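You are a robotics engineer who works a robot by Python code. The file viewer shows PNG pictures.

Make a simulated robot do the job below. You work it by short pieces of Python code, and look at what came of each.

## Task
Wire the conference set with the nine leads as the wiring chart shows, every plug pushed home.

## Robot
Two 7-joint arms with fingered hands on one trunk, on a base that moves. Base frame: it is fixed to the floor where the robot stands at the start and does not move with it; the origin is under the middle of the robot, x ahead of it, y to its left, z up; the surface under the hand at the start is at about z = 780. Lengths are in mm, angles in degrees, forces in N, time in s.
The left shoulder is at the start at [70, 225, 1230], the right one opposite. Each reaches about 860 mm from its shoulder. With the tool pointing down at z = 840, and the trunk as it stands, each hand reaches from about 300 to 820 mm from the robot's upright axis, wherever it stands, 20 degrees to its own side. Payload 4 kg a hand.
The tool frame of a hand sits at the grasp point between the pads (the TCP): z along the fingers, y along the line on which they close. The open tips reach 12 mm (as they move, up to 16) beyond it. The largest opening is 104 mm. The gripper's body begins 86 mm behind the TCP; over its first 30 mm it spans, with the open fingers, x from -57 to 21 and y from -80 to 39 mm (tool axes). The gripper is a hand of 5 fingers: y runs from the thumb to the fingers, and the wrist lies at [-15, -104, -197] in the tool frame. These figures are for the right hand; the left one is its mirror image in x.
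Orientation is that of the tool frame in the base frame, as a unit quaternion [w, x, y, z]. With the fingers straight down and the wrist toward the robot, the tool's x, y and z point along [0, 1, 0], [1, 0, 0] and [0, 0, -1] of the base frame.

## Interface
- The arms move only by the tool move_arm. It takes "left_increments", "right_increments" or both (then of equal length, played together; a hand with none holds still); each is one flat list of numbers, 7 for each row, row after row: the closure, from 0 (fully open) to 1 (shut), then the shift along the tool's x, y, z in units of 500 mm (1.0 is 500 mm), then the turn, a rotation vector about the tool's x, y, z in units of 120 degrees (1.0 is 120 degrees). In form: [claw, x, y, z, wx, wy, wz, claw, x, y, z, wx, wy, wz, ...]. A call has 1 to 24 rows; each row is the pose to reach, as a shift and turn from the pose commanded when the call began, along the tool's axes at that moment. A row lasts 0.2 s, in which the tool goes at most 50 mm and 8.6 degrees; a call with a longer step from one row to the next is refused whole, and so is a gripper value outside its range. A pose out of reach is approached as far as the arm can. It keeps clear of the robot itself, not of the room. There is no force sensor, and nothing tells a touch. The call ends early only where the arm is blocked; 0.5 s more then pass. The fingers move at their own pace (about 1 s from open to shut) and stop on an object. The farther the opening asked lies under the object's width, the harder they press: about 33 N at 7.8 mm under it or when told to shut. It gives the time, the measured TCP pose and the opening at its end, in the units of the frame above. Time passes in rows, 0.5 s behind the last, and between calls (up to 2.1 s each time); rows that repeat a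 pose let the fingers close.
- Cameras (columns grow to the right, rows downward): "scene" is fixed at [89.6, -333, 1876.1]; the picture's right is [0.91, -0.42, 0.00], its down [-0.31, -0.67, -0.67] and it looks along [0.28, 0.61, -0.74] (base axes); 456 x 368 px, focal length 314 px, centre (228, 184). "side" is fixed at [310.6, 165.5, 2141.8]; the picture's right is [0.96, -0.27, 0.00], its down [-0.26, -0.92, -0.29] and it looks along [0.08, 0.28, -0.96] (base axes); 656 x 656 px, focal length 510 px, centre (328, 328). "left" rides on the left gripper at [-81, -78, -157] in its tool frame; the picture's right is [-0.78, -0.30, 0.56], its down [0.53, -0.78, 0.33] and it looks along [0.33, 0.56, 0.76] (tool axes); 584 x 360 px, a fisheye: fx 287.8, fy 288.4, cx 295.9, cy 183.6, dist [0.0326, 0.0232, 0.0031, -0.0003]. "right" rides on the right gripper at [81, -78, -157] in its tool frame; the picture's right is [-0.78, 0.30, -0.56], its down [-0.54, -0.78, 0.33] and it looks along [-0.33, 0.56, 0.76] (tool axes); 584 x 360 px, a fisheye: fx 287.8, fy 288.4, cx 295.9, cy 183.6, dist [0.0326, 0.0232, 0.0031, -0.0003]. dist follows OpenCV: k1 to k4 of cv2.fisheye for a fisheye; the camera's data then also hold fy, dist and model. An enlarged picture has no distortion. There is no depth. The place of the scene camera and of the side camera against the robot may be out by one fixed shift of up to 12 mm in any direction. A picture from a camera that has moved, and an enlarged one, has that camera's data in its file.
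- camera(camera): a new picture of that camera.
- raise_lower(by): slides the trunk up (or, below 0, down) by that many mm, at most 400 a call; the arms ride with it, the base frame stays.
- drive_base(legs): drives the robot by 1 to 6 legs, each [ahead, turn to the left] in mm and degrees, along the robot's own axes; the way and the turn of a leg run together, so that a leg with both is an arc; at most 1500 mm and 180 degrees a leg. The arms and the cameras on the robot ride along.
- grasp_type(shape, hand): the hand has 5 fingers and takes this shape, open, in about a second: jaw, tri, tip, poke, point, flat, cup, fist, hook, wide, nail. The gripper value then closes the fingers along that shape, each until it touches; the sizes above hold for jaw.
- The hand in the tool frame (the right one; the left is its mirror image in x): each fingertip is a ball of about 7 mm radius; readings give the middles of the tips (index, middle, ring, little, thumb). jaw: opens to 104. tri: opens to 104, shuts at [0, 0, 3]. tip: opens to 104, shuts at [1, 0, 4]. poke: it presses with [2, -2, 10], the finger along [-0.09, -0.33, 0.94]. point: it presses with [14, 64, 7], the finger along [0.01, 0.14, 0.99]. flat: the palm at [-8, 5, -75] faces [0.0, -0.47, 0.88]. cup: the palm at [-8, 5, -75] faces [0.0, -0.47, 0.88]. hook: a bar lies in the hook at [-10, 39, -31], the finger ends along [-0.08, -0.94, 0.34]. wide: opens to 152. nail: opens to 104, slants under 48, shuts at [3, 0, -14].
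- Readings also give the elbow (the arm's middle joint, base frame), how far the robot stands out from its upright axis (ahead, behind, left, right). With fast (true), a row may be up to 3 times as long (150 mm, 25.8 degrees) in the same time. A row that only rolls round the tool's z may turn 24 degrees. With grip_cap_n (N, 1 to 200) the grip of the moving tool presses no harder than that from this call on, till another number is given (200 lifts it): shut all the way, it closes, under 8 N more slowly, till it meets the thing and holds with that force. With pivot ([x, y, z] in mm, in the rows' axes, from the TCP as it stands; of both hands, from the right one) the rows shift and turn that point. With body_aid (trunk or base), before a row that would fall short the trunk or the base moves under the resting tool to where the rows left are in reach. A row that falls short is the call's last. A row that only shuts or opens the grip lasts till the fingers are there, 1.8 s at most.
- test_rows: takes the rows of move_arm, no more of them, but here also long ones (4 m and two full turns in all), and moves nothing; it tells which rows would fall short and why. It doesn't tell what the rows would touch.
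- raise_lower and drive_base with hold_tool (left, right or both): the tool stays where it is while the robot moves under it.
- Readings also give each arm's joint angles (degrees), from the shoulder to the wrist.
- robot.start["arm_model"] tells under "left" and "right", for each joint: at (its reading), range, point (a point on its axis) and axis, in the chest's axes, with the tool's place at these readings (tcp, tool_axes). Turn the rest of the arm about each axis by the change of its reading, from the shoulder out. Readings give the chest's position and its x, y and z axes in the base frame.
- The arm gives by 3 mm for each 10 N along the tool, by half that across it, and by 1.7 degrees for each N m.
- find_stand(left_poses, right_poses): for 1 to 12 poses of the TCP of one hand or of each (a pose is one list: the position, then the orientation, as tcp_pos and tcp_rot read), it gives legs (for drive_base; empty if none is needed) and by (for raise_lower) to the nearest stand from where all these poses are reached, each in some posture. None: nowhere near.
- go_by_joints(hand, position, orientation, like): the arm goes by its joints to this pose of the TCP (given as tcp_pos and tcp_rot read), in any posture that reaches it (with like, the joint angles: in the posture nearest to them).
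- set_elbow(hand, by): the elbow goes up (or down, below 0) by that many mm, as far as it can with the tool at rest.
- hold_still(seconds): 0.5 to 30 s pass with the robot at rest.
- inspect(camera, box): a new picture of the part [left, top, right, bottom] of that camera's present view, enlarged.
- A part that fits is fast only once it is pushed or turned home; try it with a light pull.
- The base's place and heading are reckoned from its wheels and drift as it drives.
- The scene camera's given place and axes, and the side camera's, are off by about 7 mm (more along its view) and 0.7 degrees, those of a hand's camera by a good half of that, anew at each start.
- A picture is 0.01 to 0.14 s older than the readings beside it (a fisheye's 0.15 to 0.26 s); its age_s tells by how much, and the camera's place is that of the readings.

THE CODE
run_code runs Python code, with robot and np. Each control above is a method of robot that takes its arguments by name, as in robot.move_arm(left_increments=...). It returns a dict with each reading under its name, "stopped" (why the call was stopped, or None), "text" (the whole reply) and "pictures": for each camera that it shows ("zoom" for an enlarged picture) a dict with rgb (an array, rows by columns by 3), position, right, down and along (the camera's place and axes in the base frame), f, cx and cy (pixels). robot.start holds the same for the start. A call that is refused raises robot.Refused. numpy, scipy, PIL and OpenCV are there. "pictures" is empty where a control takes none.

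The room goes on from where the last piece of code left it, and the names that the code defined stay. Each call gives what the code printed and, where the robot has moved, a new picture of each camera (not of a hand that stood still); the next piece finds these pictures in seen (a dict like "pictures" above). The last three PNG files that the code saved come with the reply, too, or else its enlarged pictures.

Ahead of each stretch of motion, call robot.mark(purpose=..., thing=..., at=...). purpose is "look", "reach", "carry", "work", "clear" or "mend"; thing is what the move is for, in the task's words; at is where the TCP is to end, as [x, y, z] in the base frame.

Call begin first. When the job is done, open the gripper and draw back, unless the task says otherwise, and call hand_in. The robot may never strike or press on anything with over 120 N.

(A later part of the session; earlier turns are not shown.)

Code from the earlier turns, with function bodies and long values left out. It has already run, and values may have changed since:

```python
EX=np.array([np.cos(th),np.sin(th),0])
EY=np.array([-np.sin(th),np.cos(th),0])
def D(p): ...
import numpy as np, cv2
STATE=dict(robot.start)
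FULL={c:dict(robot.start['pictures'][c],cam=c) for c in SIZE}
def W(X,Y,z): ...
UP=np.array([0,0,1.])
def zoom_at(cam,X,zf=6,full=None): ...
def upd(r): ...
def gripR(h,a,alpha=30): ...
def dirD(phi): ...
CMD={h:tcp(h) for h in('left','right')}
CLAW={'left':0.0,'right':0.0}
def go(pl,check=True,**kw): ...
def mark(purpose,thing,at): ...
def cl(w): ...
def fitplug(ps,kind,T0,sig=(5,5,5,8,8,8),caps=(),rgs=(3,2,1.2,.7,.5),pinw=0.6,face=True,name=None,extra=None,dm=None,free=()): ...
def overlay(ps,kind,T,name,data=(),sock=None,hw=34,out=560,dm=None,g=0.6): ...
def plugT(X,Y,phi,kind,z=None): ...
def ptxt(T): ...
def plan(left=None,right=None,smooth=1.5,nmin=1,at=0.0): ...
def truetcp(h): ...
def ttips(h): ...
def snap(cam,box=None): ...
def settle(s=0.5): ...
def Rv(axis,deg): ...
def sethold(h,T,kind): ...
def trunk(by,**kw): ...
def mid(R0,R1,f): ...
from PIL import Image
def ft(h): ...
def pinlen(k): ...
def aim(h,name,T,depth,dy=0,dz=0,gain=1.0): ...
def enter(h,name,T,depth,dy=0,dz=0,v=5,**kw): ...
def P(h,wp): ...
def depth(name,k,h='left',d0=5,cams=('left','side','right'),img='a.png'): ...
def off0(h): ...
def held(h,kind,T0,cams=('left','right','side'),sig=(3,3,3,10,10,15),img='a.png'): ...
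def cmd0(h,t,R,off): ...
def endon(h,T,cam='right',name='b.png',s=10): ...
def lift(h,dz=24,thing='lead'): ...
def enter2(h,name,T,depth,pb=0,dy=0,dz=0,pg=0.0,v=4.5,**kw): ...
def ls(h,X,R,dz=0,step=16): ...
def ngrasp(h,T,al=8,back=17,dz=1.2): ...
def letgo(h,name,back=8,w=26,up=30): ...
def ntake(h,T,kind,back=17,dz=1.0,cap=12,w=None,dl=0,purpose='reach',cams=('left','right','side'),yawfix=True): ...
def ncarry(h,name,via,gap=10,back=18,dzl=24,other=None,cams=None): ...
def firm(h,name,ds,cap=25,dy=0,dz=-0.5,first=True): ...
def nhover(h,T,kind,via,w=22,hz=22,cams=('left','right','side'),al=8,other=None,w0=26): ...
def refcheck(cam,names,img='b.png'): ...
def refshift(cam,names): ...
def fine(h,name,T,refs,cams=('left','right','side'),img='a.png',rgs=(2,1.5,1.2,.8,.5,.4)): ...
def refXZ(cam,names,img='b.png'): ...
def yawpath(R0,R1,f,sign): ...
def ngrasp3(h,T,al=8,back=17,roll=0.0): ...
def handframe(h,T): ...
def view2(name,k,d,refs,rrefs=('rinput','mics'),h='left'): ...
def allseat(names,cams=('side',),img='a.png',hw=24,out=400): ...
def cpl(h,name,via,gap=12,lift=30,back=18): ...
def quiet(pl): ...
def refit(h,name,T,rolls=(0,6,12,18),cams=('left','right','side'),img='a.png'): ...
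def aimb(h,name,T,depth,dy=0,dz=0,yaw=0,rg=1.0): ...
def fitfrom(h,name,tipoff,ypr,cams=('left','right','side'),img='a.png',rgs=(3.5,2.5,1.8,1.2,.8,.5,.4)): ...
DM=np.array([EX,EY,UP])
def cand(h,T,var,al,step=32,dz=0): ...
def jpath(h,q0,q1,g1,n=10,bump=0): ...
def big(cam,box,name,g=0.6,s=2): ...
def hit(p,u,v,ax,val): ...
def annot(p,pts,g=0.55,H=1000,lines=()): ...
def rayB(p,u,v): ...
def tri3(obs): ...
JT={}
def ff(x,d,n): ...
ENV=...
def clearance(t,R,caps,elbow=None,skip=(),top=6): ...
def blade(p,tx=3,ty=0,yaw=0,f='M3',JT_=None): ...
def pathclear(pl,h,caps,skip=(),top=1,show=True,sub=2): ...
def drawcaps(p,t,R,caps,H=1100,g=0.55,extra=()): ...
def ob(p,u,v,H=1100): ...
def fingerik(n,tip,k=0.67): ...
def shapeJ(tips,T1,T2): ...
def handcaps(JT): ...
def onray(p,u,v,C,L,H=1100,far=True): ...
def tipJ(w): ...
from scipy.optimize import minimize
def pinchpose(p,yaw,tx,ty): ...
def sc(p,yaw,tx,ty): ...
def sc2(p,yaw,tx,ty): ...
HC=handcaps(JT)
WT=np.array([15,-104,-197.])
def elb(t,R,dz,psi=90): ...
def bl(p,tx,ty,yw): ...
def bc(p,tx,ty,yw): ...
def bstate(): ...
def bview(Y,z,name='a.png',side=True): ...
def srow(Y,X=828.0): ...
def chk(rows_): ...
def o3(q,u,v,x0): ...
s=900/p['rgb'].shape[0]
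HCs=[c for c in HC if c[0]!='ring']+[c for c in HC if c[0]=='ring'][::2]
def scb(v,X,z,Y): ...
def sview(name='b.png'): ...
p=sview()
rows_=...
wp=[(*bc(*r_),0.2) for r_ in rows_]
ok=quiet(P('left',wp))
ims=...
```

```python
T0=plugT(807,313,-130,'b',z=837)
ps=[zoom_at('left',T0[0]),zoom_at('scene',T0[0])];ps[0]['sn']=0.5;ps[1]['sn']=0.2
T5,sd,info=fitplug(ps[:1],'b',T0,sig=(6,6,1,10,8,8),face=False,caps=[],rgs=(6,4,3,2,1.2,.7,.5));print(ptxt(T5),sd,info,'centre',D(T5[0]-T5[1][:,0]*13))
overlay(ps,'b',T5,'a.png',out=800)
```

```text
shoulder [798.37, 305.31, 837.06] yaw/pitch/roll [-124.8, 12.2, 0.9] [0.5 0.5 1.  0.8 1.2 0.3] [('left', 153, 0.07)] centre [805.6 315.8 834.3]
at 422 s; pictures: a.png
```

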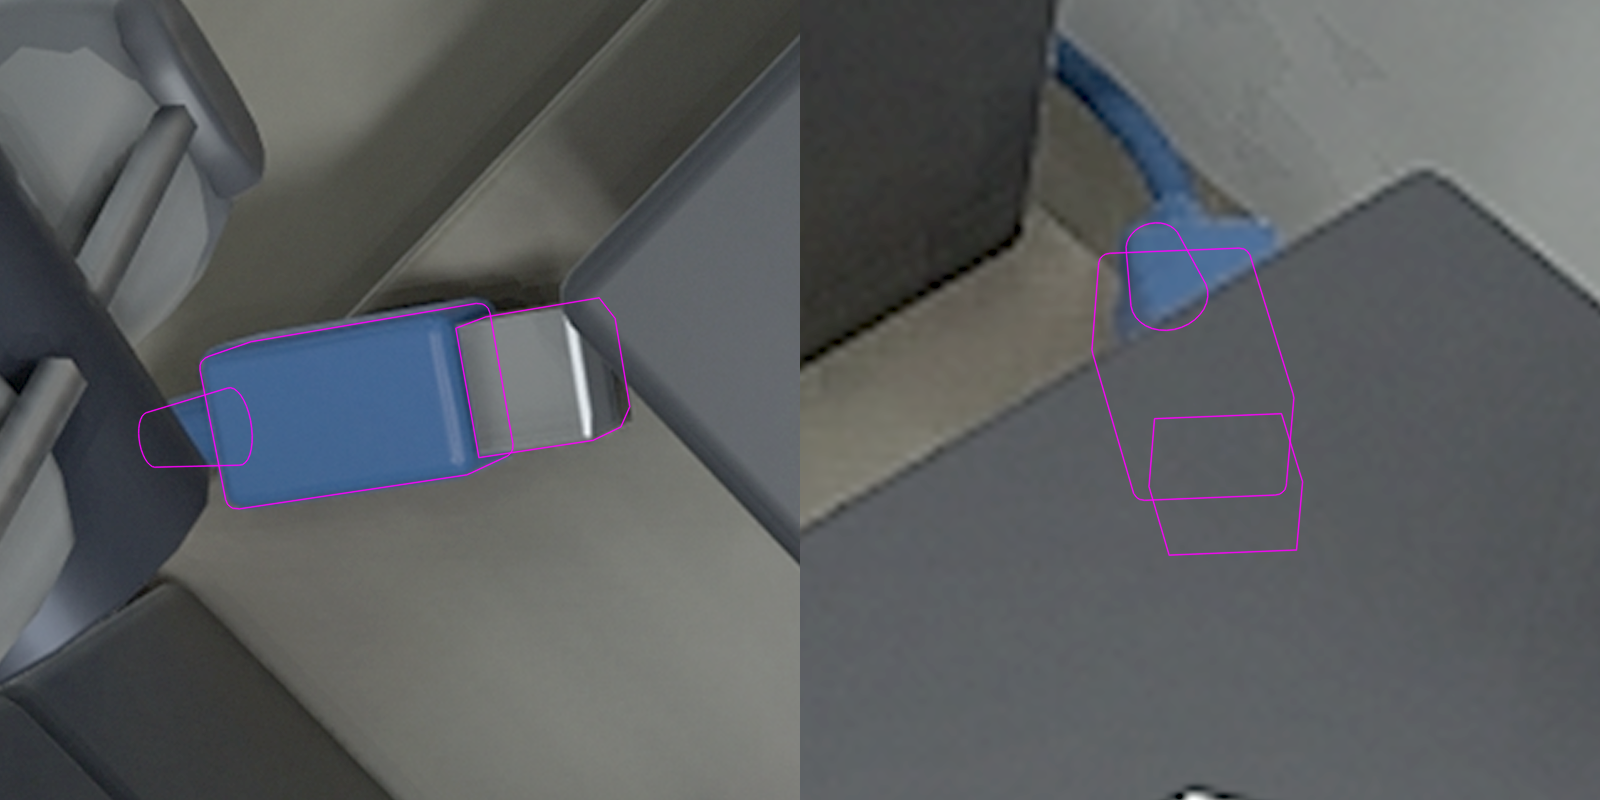

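```python
ENV['stack']=([678,339.5,0],[808.5,620,950.5]);ENV['mic1']=([678,173,0],[798.5,285,890])
C5=np.array([805.8,315.0,838.7]);PH=-125
def ppose(C,phi,lean,roll):
    """variant I pinch; roll>0 leans the hand's top to the index side"""
    a=dirD(phi);R=Rv(a,-roll)@gripR('left',a,lean);return W(*C)-R@np.array([0,-1.0,3.3]),R
t_,R_=ppose(C5,PH,0,10);print(DM@R_)
HP=handcaps(tipJ(27));HPs=[c for c in HP if c[0]!='ring']+[c for c in HP if c[0]=='ring'][::2]
SK2=[('riser','Id'),('riser','Td')]
res=[]
for phi in (-118,-125,-132):
  for roll in (0,6,12,18):
    for lean in (-25,-18,-12,-6,0,8):
        t_,R_=ppose(C5,phi,lean,roll);e,q,L=elb(t_,R_,0)
        if e is None: continue
        c=clearance(t_,R_,HPs,elbow=e,skip=SK2,top=3);res.append((c[0][0],phi,roll,lean,round(L),c,D(t_+R_@WT).round().tolist()))
for roll in (0,6,12,18):
    for r_ in sorted([x for x in res if x[2]==roll],reverse=True)[:3]: print(r_[1:])
```

```text
[[ 0.6  0.8 -0.1]
 [ 0.8 -0.6  0.1]
 [-0.  -0.2 -1. ]]
(-118, 0, -25, 484, [(6.4, 'mic1', 'then'), (8.3, 'stack', 'Td'), (13.7, 'riser', 'Tp')], [681.0, 301.0, 1027.0])
(-125, 0, -25, 488, [(4.1, 'mic1', 'Ip'), (4.3, 'stack', 'ring'), (13.7, 'riser', 'Tp')], [681.0, 316.0, 1027.0])
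(-132, 0, -25, 493, [(-1.2, 'mic1', 'Ip'), (0.3, 'stack', 'heel'), (13.7, 'riser', 'Tp')], [682.0, 331.0, 1027.0])
(-125, 6, -25, 498, [(6.3, 'stack', 'Td'), (6.4, 'mic1', 'palI'), (13.4, 'riser', 'Im')], [697.0, 304.0, 1036.0])
(-118, 6, -25, 497, [(6.1, 'mic1', 'then'), (8.3, 'stack', 'Td'), (15.0, 'riser', 'Im')], [699.0, 291.0, 1036.0])
(-118, 6, -18, 512, [(3.5, 'stack', 'heel'), (13.4, 'mic1', 'then'), (16.2, 'riser', 'Im')], [711.0, 311.0, 1044.0])
(-118, 12, -18, 527, [(8.4, 'stack', 'Td'), (12.4, 'mic1', 'then'), (14.5, 'riser', 'Im')], [730.0, 301.0, 1051.0])
(-125, 12, -18, 528, [(6.5, 'stack', 'Td'), (12.7, 'mic1', 'palI'), (12.8, 'riser', 'Im')], [729.0, 311.0, 1051.0])
(-118, 12, -25, 512, [(5.6, 'mic1', 'then'), (8.5, 'stack', 'Td'), (13.2, 'riser', 'Im')], [718.0, 281.0, 1044.0])
(-118, 18, -18, 543, [(8.7, 'stack', 'Td'), (11.1, 'mic1', 'then'), (12.9, 'riser', 'Im')], [750.0, 291.0, 1056.0])
(-125, 18, -18, 542, [(6.8, 'stack', 'Td'), (10.9, 'riser', 'Im'), (13.7, 'mic1', 'palI')], [748.0, 298.0, 1056.0])
(-125, 18, -12, 558, [(6.5, 'stack', 'heel'), (12.0, 'riser', 'Im'), (12.9, 'wall', 'Lp')], [760.0, 314.0, 1060.0])
at 422 s; pictures: none, as the robot has not moved
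```

```python
mark('reach','blue lead behind the riser',W(*C5))
r=robot.grasp_type(shape='tip',hand='left');upd(r);CLAW['left']=0.0
tG,RG=ppose(C5,-121,-20.5,9)
for dv in ((0,0,1),(0.15,0,1),(0,-0.15,1),(0.12,-0.15,1),(-0.15,-0.15,1)):
    out=[]
    for hgt in (0,15,30,50,80,120,165):
        t_=tG+(EX*dv[0]+EY*dv[1]+UP)*hgt;e,q,L=elb(t_,RG,0);c=clearance(t_,RG,HPs,elbow=e,skip=SK2,top=1)[0];out.append('%.0f %s/%s'%c)
    print(dv,out)
e,q,L=elb(tG,RG,0);print(e,q,L,D(tG),D(tG+RG@JT['cam']),D(CMD['left'][0]))
```

```text
(0, 0, 1) ['8 stack/Td', '8 stack/Td', '8 stack/Td', '8 stack/Td', '8 stack/Td', '-2 goose/cam', '-17 goose/cam']
(0.15, 0, 1) ['8 stack/Td', '8 stack/Td', '8 stack/Td', '8 stack/Td', '8 stack/Td', '-13 goose/cam', '-13 goose/cam']
(0, -0.15, 1) ['8 stack/Td', '10 stack/Td', '12 stack/Td', '15 stack/Td', '9 goose/fore', '-8 goose/wire', '-2 goose/cam']
(0.12, -0.15, 1) ['8 stack/Td', '10 stack/Td', '12 stack/Td', '14 goose/fore', '10 goose/fore', '-16 goose/wire', '-1 goose/cam']
(-0.15, -0.15, 1) ['8 stack/Td', '10 stack/Td', '12 stack/Td', '13 mic1/Id', '9 goose/fore', '1 goose/wire', '0 goose/brk']
[ 433.   429.3 1079.1] [ 69.3  65.  -75.5  80.6  64.3 -55.   -5.2] 514.1351714982164 [806.5 313.3 841.6] [680.3 227.6 986.2] [ 746.7  324.2 1043.3]
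at 423 s; pictures: scene, left, side
```

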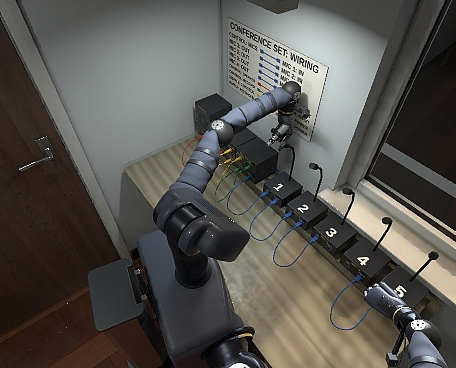

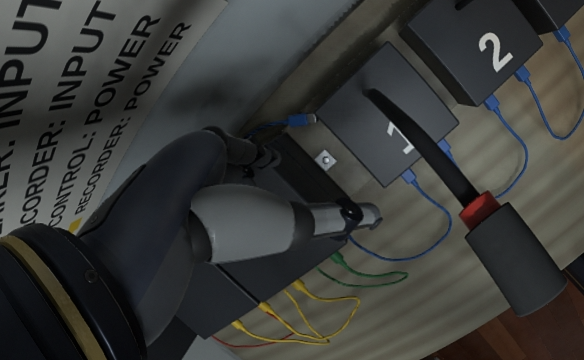

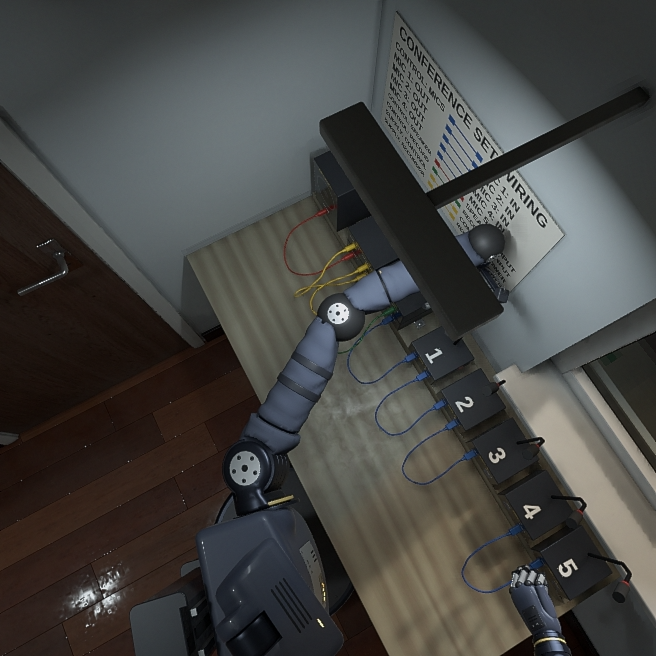

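```python
def dpose(hgt):
    H=[0,25,60,90,130,175]
    f=lambda v:np.interp(hgt,H,v)
    return ppose(C5+[f([0,0,0,0,-4,-15]),f([0,-2.5,-3,-1,8,22]),hgt],f([-121,-121,-121,-121,-119,-113]),f([-20.5,-19,-11,-3,2,4]),f([9,9,7,4,3,12]))
for hgt in (0,12,25,42,60,75,90,110,130,150,175):
    t_,R_=dpose(hgt);e,q,L=elb(t_,R_,0);print(hgt,D(t_+R_@JT['cam']).round(),round(L),q.astype(int),clearance(t_,R_,HPs,elbow=e,skip=SK2,top=3))
OFF=CMD['left'][0]-truetcp('left')[0];print(D(OFF))
wp=[(dpose(hg)[0]+OFF,dpose(hg)[1],cl(w),v) for hg,w,v in ((175,34,30),(130,27,25),(90,27,22),(60,27,18),(25,27,12))]
pl=plan(left=wp);print(len(pl['left'][0]),quiet(pl))
for (t_,R_),c_ in zip(*pl['left']):
    e,q,L=elb(t_-OFF,R_,0);print(D(t_-OFF).round(),round(c_,2),clearance(t_-OFF,R_,HPs,elbow=e,skip=SK2,top=2))
```

```text
0 [680. 228. 986.] 514 [ 69  65 -75  80  64 -55  -5] [(7.5, 'stack', 'Td'), (11.9, 'mic1', 'palI'), (14.2, 'riser', 'Im')]
12 [ 681.  228. 1000.] 514 [ 71  65 -76  80  66 -56  -5] [(8.7, 'stack', 'Td'), (15.7, 'mic1', 'Md'), (24.5, 'riser', 'Im')]
25 [ 683.  228. 1015.] 514 [ 74  65 -78  80  68 -57  -6] [(10.0, 'stack', 'Td'), (18.2, 'mic1', 'Mm'), (28.2, 'goose', 'palI')]
42 [ 687.  237. 1039.] 519 [ 78  66 -80  79  74 -57  -8] [(9.2, 'stack', 'then'), (21.5, 'mic1', 'Im'), (28.6, 'wall', 'Lp')]
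60 [ 691.  247. 1065.] 526 [ 82  66 -82  76  81 -58 -10] [(6.1, 'stack', 'then'), (23.0, 'mic1', 'Id'), (25.3, 'goose', 'cam')]
75 [ 693.  259. 1086.] 533 [ 85  67 -84  74  88 -58 -13] [(6.1, 'stack', 'Tp'), (15.7, 'goose', 'cam'), (25.6, 'wall', 'Lp')]
90 [ 696.  272. 1106.] 541 [ 88  67 -86  72  94 -59 -16] [(5.1, 'stack', 'Tp'), (16.4, 'goose', 'cam'), (24.4, 'chart', 'Lp')]
110 [ 697.  282. 1129.] 545 [ 92  68 -89  70  98 -60 -16] [(4.0, 'stack', 'Td'), (20.6, 'chart', 'Rp'), (20.9, 'goose', 'cam')]
130 [ 699.  292. 1152.] 550 [ 97  68 -92  68 102 -62 -17] [(13.3, 'stack', 'Td'), (21.6, 'chart', 'Rp'), (26.6, 'wall', 'Rp')]
150 [ 708.  290. 1178.] 559 [102  66 -95  65 102 -68 -14] [(21.7, 'chart', 'Rp'), (26.7, 'wall', 'Rp'), (33.2, 'stack', 'Td')]
175 [ 722.  290. 1209.] 572 [107  63 -98  60 102 -75 -11] [(22.0, 'chart', 'Rp'), (27.0, 'wall', 'Rp'), (52.0, 'stack', 'Id')]
[ 4.6 -0.7  2.4]
15 (True, '')
[ 746.  326. 1039.] 0.74 [(38.7, 'chart', 'fore'), (43.7, 'wall', 'fore')]
[ 755.  328. 1035.] 0.74 [(37.4, 'chart', 'palR'), (42.4, 'wall', 'palR')]
[ 766.  330. 1029.] 0.74 [(32.5, 'chart', 'palR'), (37.5, 'wall', 'palR')]
[ 776.  333. 1024.] 0.74 [(28.1, 'chart', 'Rp'), (33.1, 'wall', 'Rp')]
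[ 787.  335. 1019.] 0.74 [(24.0, 'chart', 'Rp'), (29.0, 'wall', 'Rp')]
[ 795.  333. 1006.] 0.74 [(21.9, 'chart', 'Rp'), (26.9, 'wall', 'Rp')]
[800. 326. 984.] 0.74 [(21.6, 'chart', 'Rp'), (24.7, 'stack', 'Td')]
[804. 320. 962.] 0.74 [(6.1, 'stack', 'Td'), (21.1, 'chart', 'Rp')]
[806. 316. 942.] 0.74 [(5.4, 'stack', 'Td'), (17.7, 'goose', 'cam')]
[807. 313. 923.] 0.74 [(5.5, 'stack', 'Tp'), (14.7, 'goose', 'cam')]
[807. 311. 906.] 0.74 [(5.4, 'stack', 'then'), (21.9, 'goose', 'cam')]
[807. 311. 893.] 0.74 [(7.7, 'stack', 'then'), (22.3, 'mic1', 'Id')]
[807. 311. 881.] 0.74 [(9.7, 'stack', 'then'), (21.4, 'mic1', 'Im')]
[807. 311. 871.] 0.74 [(10.0, 'stack', 'Td'), (20.2, 'mic1', 'Mm')]
[807. 311. 867.] 0.74 [(10.0, 'stack', 'Td'), (18.2, 'mic1', 'Mm')]
at 423 s; pictures: scene, side
```

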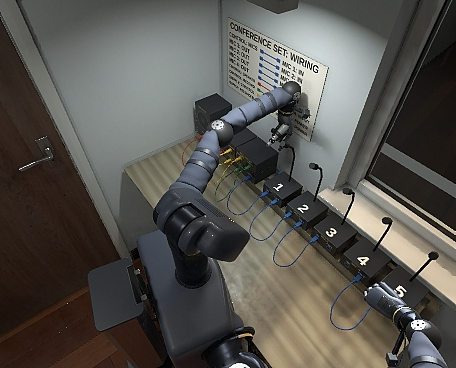

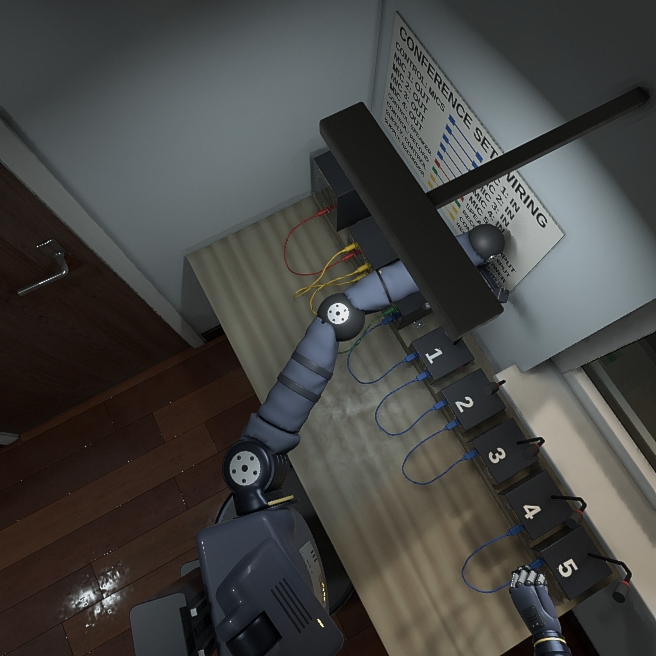

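```python
wp=[(dpose(hg)[0]+OFF-EY*dy,dpose(hg)[1],cl(w),v) for hg,w,v,dy in ((175,27,30,0),(130,27,25,4),(90,27,22,4),(60,27,18,3),(25,27,12,0))]
pl=plan(left=wp)
mark('reach','blue lead behind the riser',tG)
go(pl);settle();print(ft('left'))
T5c=(T5[0]+UP*4.3,T5[1])
T5=held('left','b',T5c,cams=('left',),sig=(3,3,2,5,5,8))
print('centre',D(T5[0]-T5[1][:,0]*13))
annot(zoom_at('left',W(803,312,845),zf=3.2),[(W(812.7,y,830.5),'r%d'%y) for y in (280,300,320,340)]+[(W(x,339.5,830.5),'s%d'%x) for x in (780,808)],H=1000,g=0.45)[0].save('b.png')
```

```text
left tcp [808.4 310.4 867.4] off cmd [-2.66, 0.24, -1.64] 0.23 deg w 26.3 q [88, 66, -97, 81, 73, -52, -3] elb [ 440  430 1125] chest z 1132.1 t 426.8
(array([ 0.3, 19.8,  3.3]), array([  0.3, -22. ,   2.6]), 41.8, 26.3)
shoulder [799.16, 304.89, 843.25] yaw/pitch/roll [-126.8, 18.5, -2.3] [1.5 0.6 1.2 1.6 1.  0.6] [('left', 57, 0.06)]
tips in plug [[-6.5, 21.8, 21.7], [-0.1, -19.4, 25.2]]
centre [806.5 314.8 839.1]
at 427 s; pictures: scene, left, side, a.png, b.png
```

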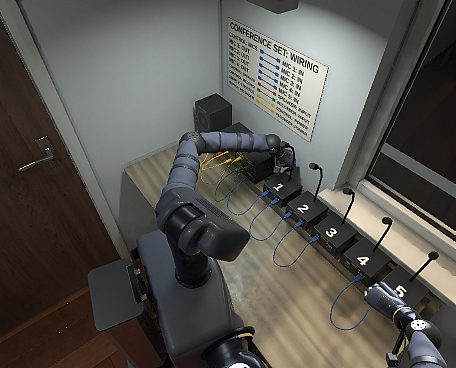

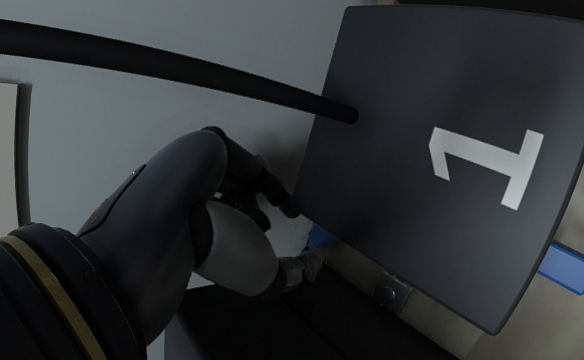

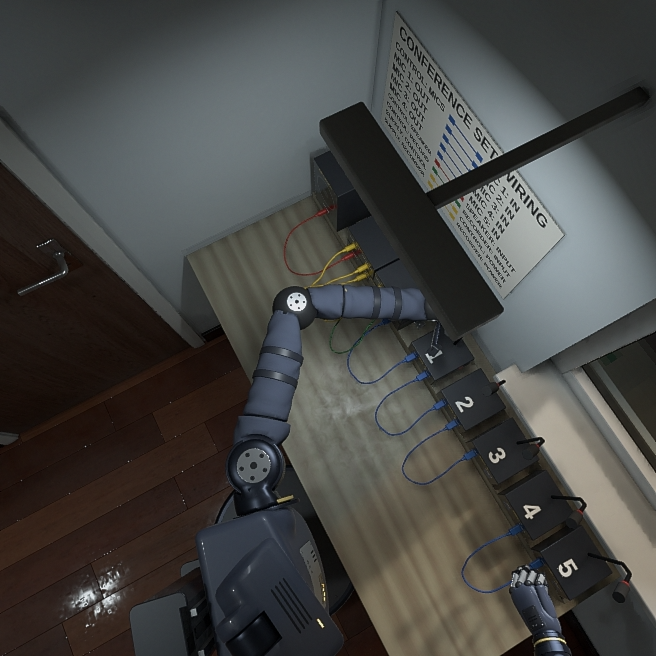

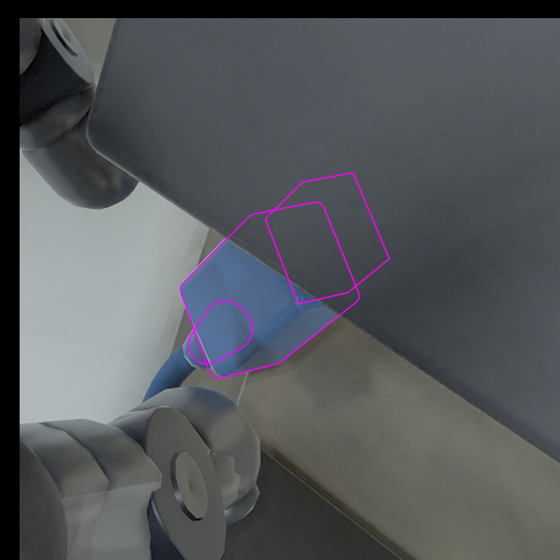

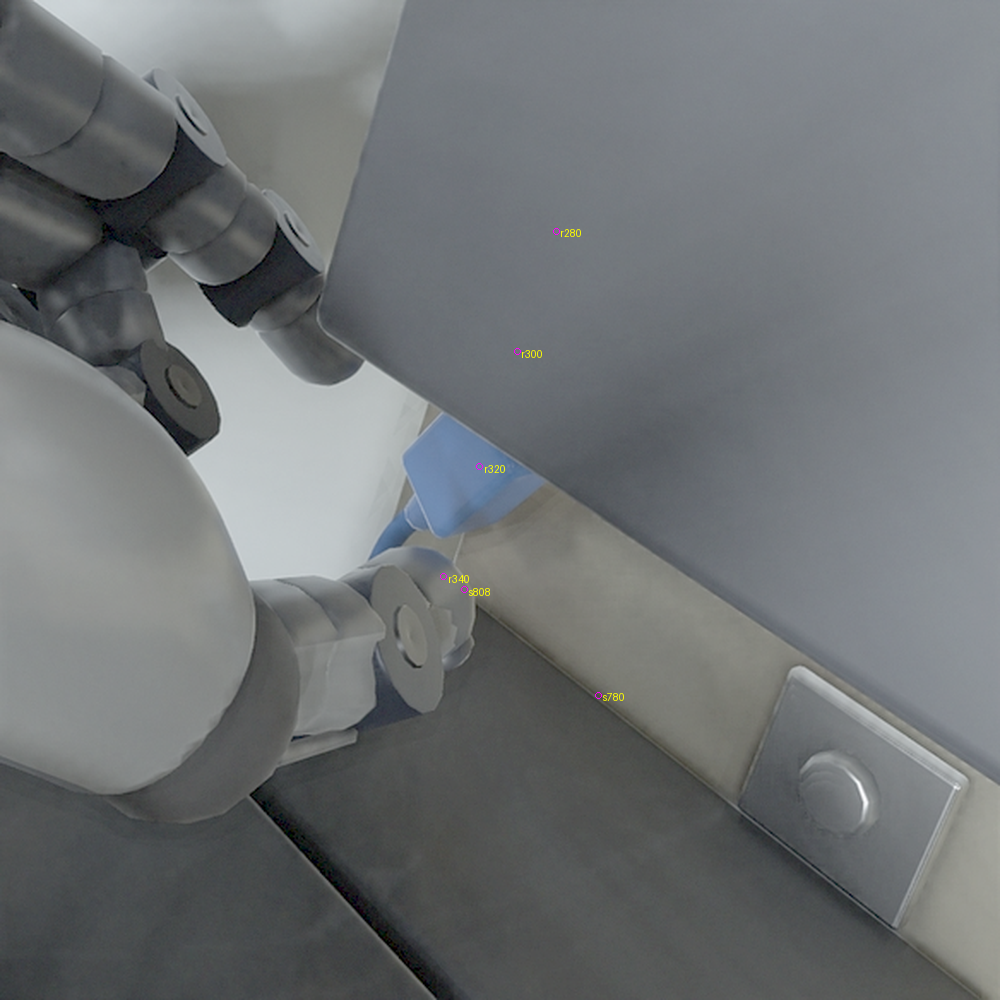

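```python
t,R=truetcp('left');OFF=CMD['left'][0]-t
tG,RG=ppose(np.array([806.0,315.2,838.8]),-123,-20.5,9)
print(clearance(tG,RG,HPs,skip=SK2,top=3))
t0,R0=CMD['left'];t1=tG+OFF;c=CLAW['left']
wp=[(t1+UP*z+(t0-t1-UP*(t0-t1)[2])*f,mid(RG,R0,f),c) for z,f in ((20,.5),(12,.15),(5,0),(1.2,0),(0,0),(0,0))]+[(t1,RG,1.0)]
mark('reach','blue lead behind the riser',t1)
go(P('left',wp),grip_cap_n=20);settle();print(ft('left'))
Th=held('left','b',(T5[0],Rv(T5[1][:,0],-6)@T5[1]),cams=('left',),sig=(3,3,2,6,6,8))
```

```text
[(6.7, 'stack', 'Td'), (11.2, 'mic1', 'palI'), (13.9, 'riser', 'Im')]
left tcp [806.5 314.3 842. ] off cmd [-3.37, 0.97, -1.88] 0.33 deg w 11.1 q [85, 66, -98, 81, 72, -48, -4] elb [ 437  430 1109] chest z 1132.1 t 430.1
(array([-1.1, 11.8,  4.1]), array([  0.5, -11.6,   1.6]), 23.6, 10.7)
shoulder [799.7, 311.57, 845.36] yaw/pitch/roll [-123.6, 20.0, -7.0] [2.5 1.3 1.1 5.9 5.8 7.7] [('left', 5, 0.09)]
tips in plug [[-9.0, 15.5, -5.2], [-7.1, -7.8, -2.0]]
at 431 s; pictures: scene, left, side, a.png
```

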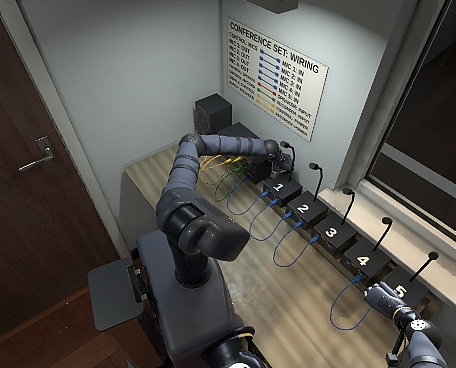

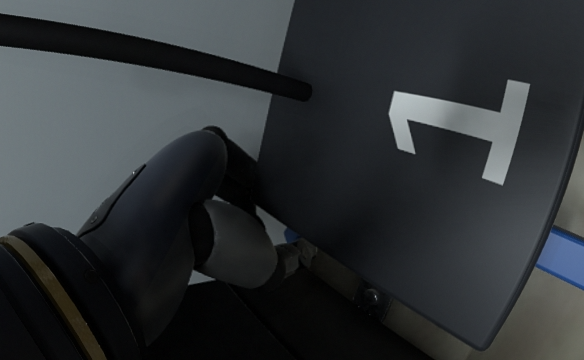

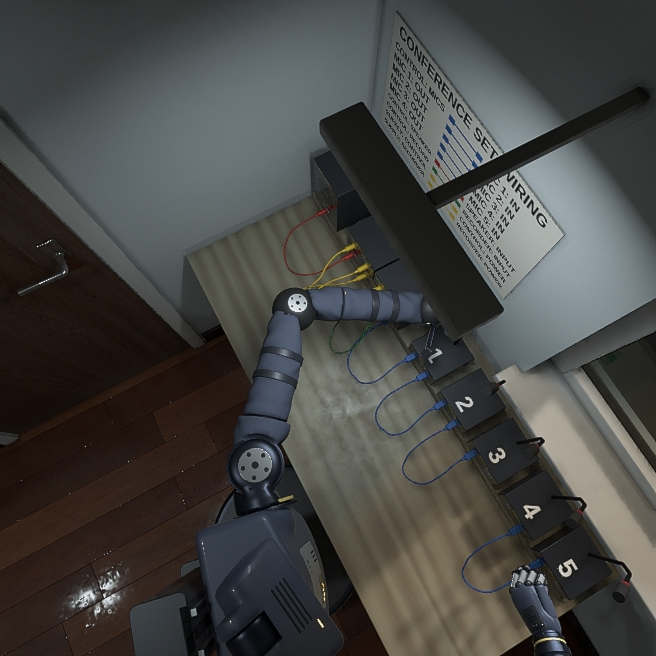

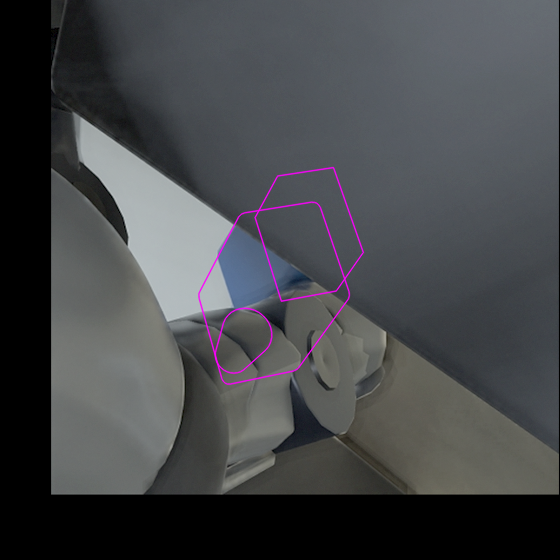

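```python
def upose(hgt):
    H=[0,25,60,90,130,175]
    f=lambda v:np.interp(hgt,H,v)
    return ppose(np.array([806.0,315.2,838.8])+[f([0,0.5,1,2,4,6]),f([0,-0.5,-3,-3,4,18]),hgt],f([-123,-122,-121,-121,-119,-112]),f([-20.5,-19,-11,-3,3,10]),f([9,9,7,4,3,0]))
HPc=handcaps(tipJ(11));HPc=[c for c in HPc if c[0]!='ring']+[c for c in HPc if c[0]=='ring'][::2]
wp=[(upose(hg)[0]+OFF,upose(hg)[1],None,v) for hg,v in ((25,9),(60,14),(90,18),(130,20),(175,20))]
pl=plan(left=wp);print(len(pl['left'][0]),quiet(pl))
print(min(clearance(t_-OFF,R_,HPc,elbow=elb(t_-OFF,R_,0)[0],skip=SK2,top=1)[0] for t_,R_ in pl['left'][0]))
mark('carry','blue lead behind the riser',W(820,340,1370))
go(pl);settle();print(ft('left'))
t,R=truetcp('left');m=np.mean(ttips('left'),0)
Rp=R@RG.T@Rv(dirD(-123),-9)@Rv(np.cross(dirD(-123),UP),16)@np.array([dirD(-123),np.cross(UP,dirD(-123)),UP]).T
Th=held('left','b',(m+Rp[:,0]*13,Rp),cams=('left','scene'),sig=(3,3,3,8,10,10))
p=zoom_at('scene',W(820,380,950),zf=3.5);annot(p,[],H=900,g=0.5)[0].save('b.png')
```

```text
13 (True, '')
(6.9, 'stack', 'then')
left tcp [ 812.1  335.3 1017.8] off cmd [-4.25, 2.01, -1.43] 0.22 deg w 10.7 q [93, 68, -81, 63, 103, -68, -13] elb [ 429  438 1146] chest z 1135.8 t 433.7
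(array([-1.1, 11.8,  4.1]), array([  0.5, -11.6,   1.6]), 23.6, 10.7)
shoulder [807.02, 324.8, 1026.32] yaw/pitch/roll [-110.6, 42.1, 0.3] [0.8 0.5 0.2 1.3 0.7 0.9] [('left', 95, 0.09), ('scene', 61, 0.14)]
tips in plug [[-15.0, 12.8, -3.6], [-15.4, -10.5, -0.1]]
at 434 s; pictures: scene, left, side, a.png, b.png
```

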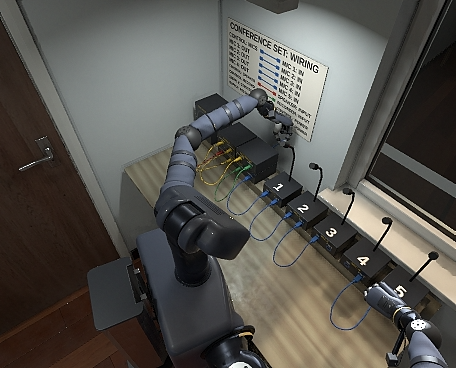

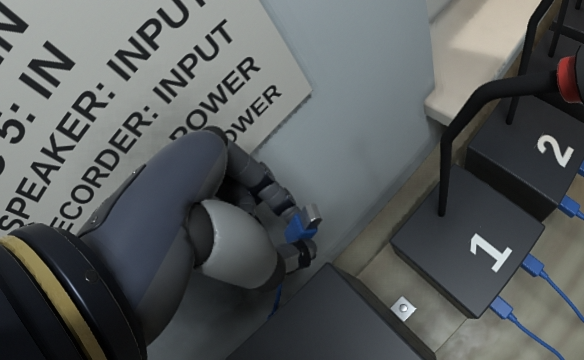

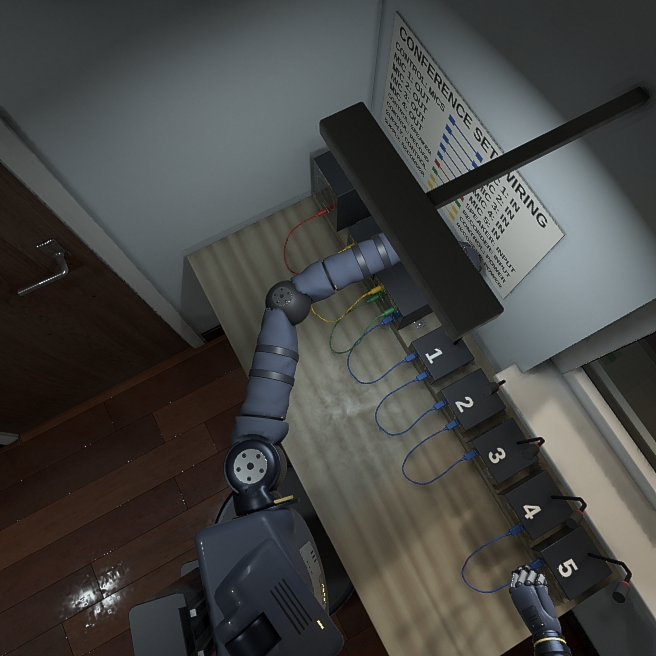

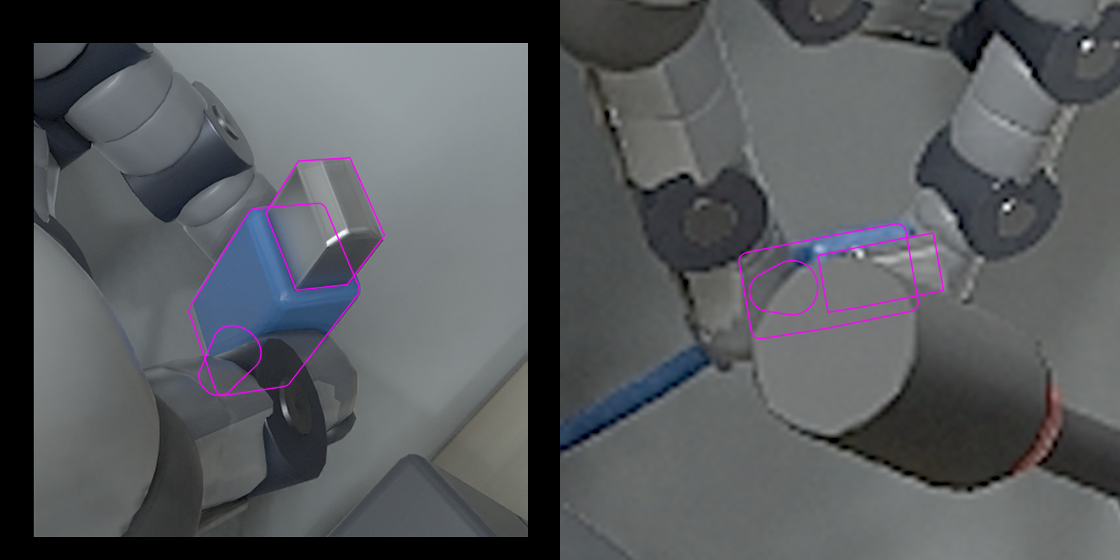

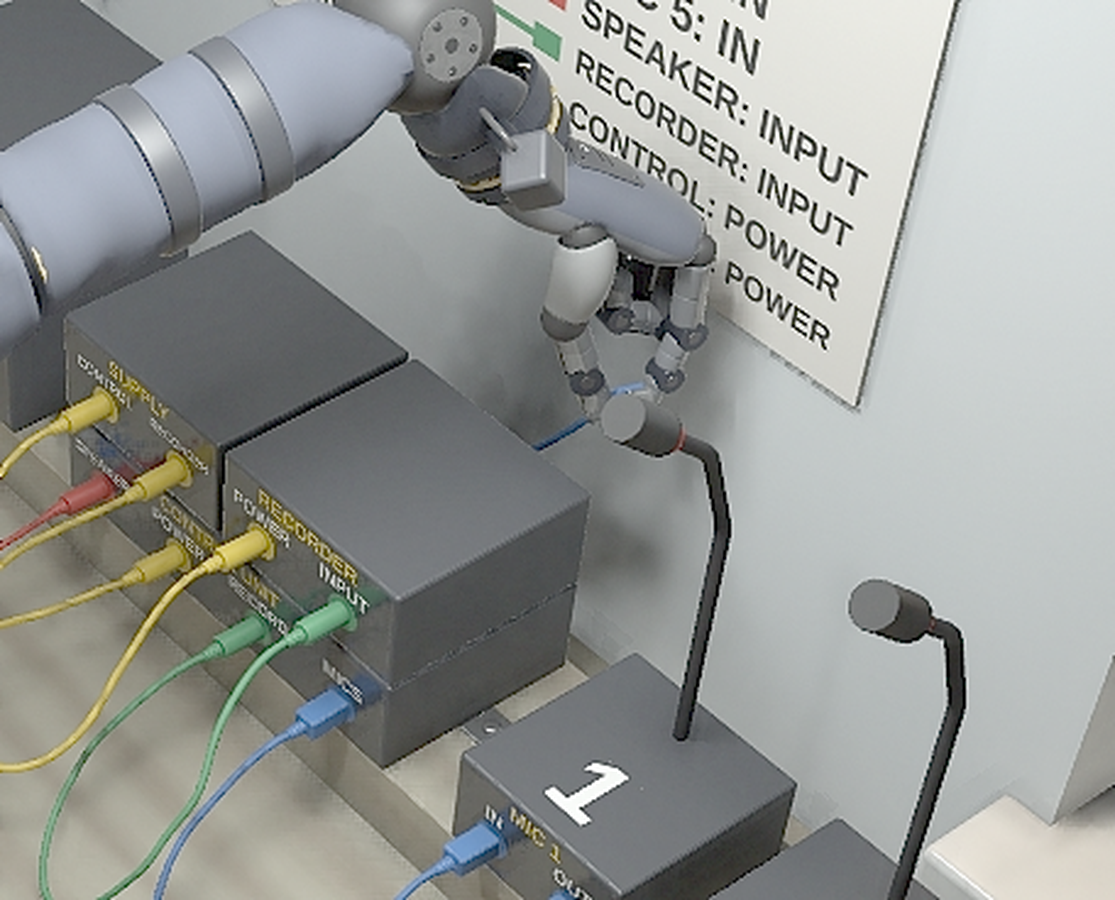

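```python
sethold('left',Th,'b')
trunk(158,hold_tool='right');print(ft('left'))
for c in ('left','side','scene'): FULL[c]=snap(c)
p=zoom_at('scene',W(820,380,1030),zf=3.0);annot(p,[],H=900,g=0.5)[0].save('b.png')
t,R=truetcp('left');OFF=CMD['left'][0]-t
for C,phi,lean in (((822,352,1260),-100,20),((832,362,1330),-85,30),((834,365,1378),-75,36),((720,360,1385),-72,36),((560,330,1370),-75,32),((420,200,1290),-85,22),((385,110,1180),-90,10)):
    t_,R_=ppose(np.array(C,float),phi,lean,0);e,q,L=elb(t_,R_,0);print(C,round(L),None if q is None else q.astype(int),'wrist',D(t_+R_@WT).round(),'cam',D(t_+R_@JT['cam']).round(),clearance(t_,R_,HPc,elbow=e,top=1))
```

```text
left tcp [ 814.3  334.7 1175.1] off cmd [-3.88, 1.83, -1.53] 0.22 deg w 10.8 q [92, 68, -79, 63, 102, -68, -13] elb [ 430  440 1304] chest z 1292.5 t 437.4
right tcp [ 630.4 -304.6  915. ] off cmd [1.29, -1.35, 1.6] 0.35 deg w 35.8 q [77, 49, -111, 87, -30, 26, 38] elb [ 292 -537 1233] chest z 1292.5 t 437.4
(array([-1.1, 11.8,  4.1]), array([ -1.7, -12.1,   2.2]), 24.0, 10.8)
(822, 352, 1260) 597 [ 118   62 -107   50  118  -70   -5] wrist [ 735.  451. 1443.] cam [ 735.  349. 1454.] [(8.0, 'chart', 'Mp')]
(832, 362, 1330) 606 [ 127   60 -114   45  121  -69    9] wrist [ 720.  466. 1496.] cam [ 746.  371. 1524.] [(5.2, 'chart', 'Mp')]
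(834, 365, 1378) 603 [ 135   60 -119   46  120  -67   22] wrist [ 701.  464. 1531.] cam [ 743.  378. 1569.] [(9.6, 'chart', 'Mp')]
(720, 360, 1385) 512 [ 160   79 -125   81  101  -75   43] wrist [ 582.  452. 1538.] cam [ 628.  368. 1576.] [(125.6, 'chart', 'Mp')]
(560, 330, 1370) 395 [112  99 -58 111 101 -93  54] wrist [ 430.  418. 1532.] cam [ 472.  330. 1563.] [(261.9, 'goose', 'Id')]
(420, 200, 1290) 221 None wrist [ 310.  280. 1470.] cam [ 336.  182. 1484.] [(279.3, 'goose', 'Mp')]
(385, 110, 1180) 102 None wrist [ 282.  160. 1375.] cam [ 300.   59. 1368.] [(263.0, 'goose', 'Mp')]
at 438 s; pictures: scene, left, side, b.png
```

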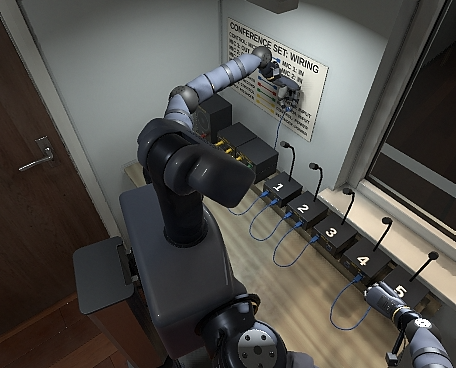

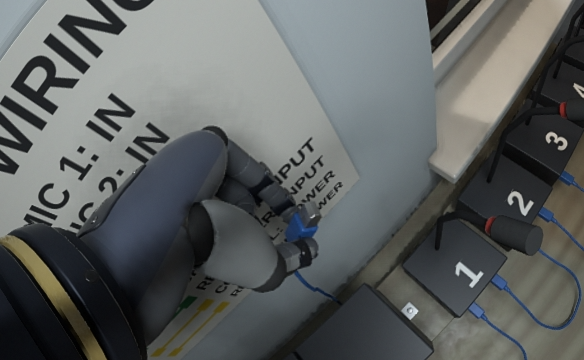

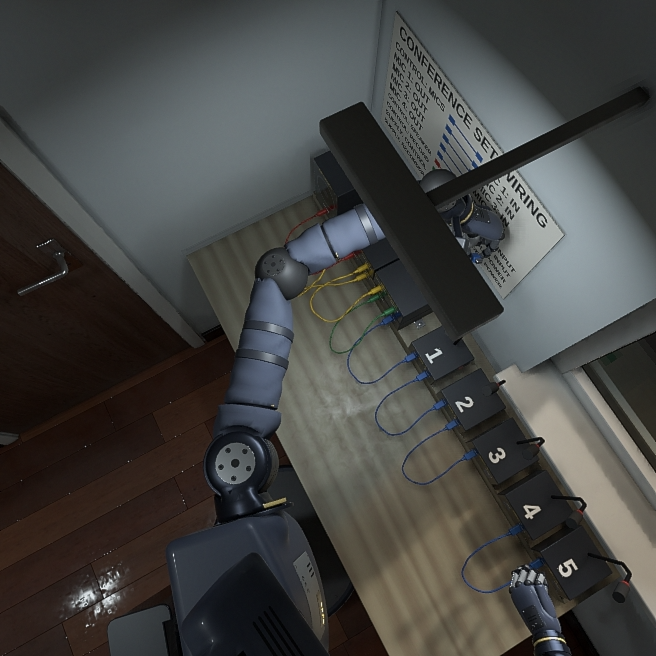

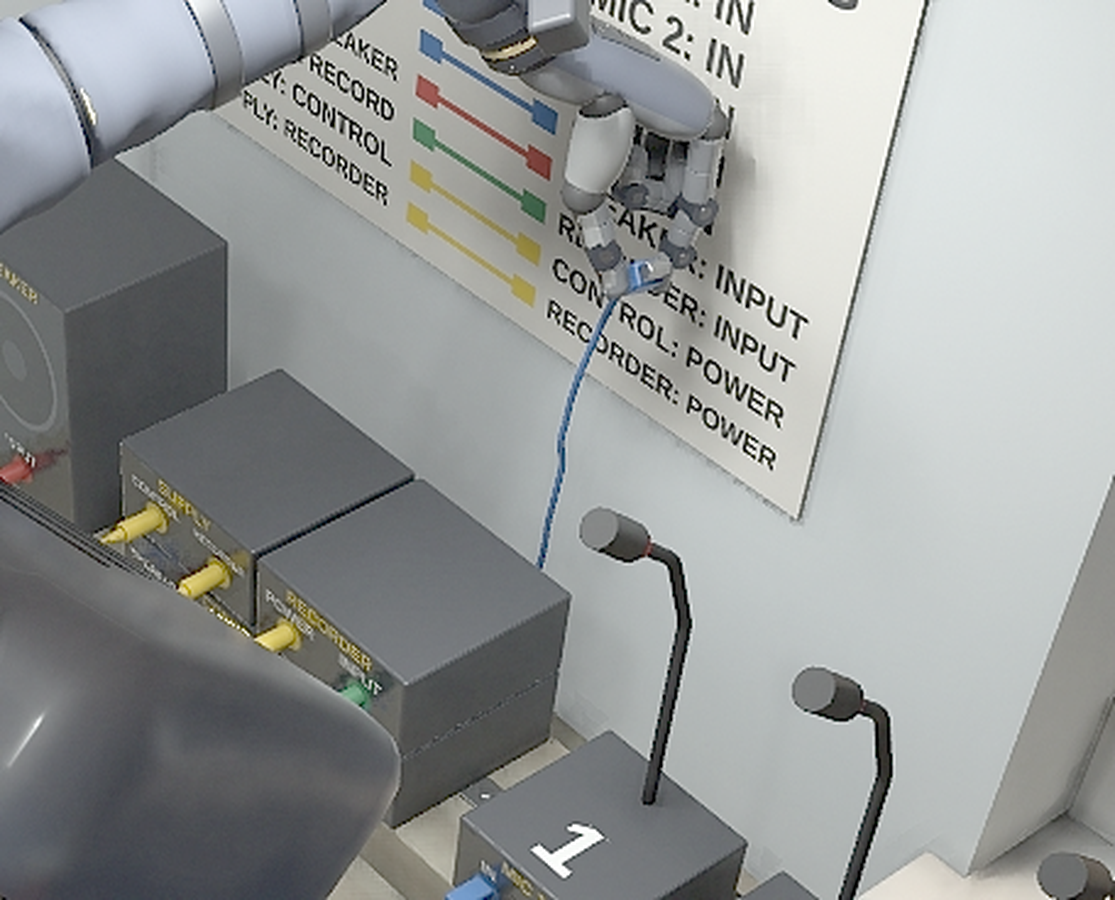

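```python
def pw(C,phi,lean,roll=0,v=None):
    t_,R_=ppose(np.array(C,float),phi,lean,roll);return (t_+OFF,R_,None)+((v,) if v else ())
wp=[pw((816,345,1250),-103,19,v=24),pw((822,355,1320),-92,28,v=26),pw((824,360,1378),-85,34,v=22)]
pl=plan(left=wp);ok=quiet(pl);print(len(pl['left'][0]),ok,min(clearance(t_-OFF,R_,HPc,top=1)[0] for t_,R_ in pl['left'][0]))
if ok[0]:
    mark('carry','blue lead behind the riser',wp[-1][0]);go(pl);settle();print(ft('left'))
for c in ('left','side','scene'): FULL[c]=snap(c)
p=zoom_at('scene',W(825,390,1050),zf=3.0);annot(p,[(W(830,385,z),str(z)) for z in (950,1000,1100,1200)],H=900,g=0.5)[0].save('b.png')
```

```text
11 (True, '') (12.1, 'chart', 'Mp')
left tcp [ 823.2  362.8 1381.4] off cmd [-6.18, 2.2, -1.05] 0.28 deg w 10.6 q [114, 59, -74, 40, 99, -83, 13] elb [ 452  407 1378] chest z 1296.7 t 441.6
(array([-1.1, 11.8,  4.1]), array([ -1.4, -11.7,   2.4]), 23.6, 10.6)
at 442 s; pictures: scene, left, side, b.png
```

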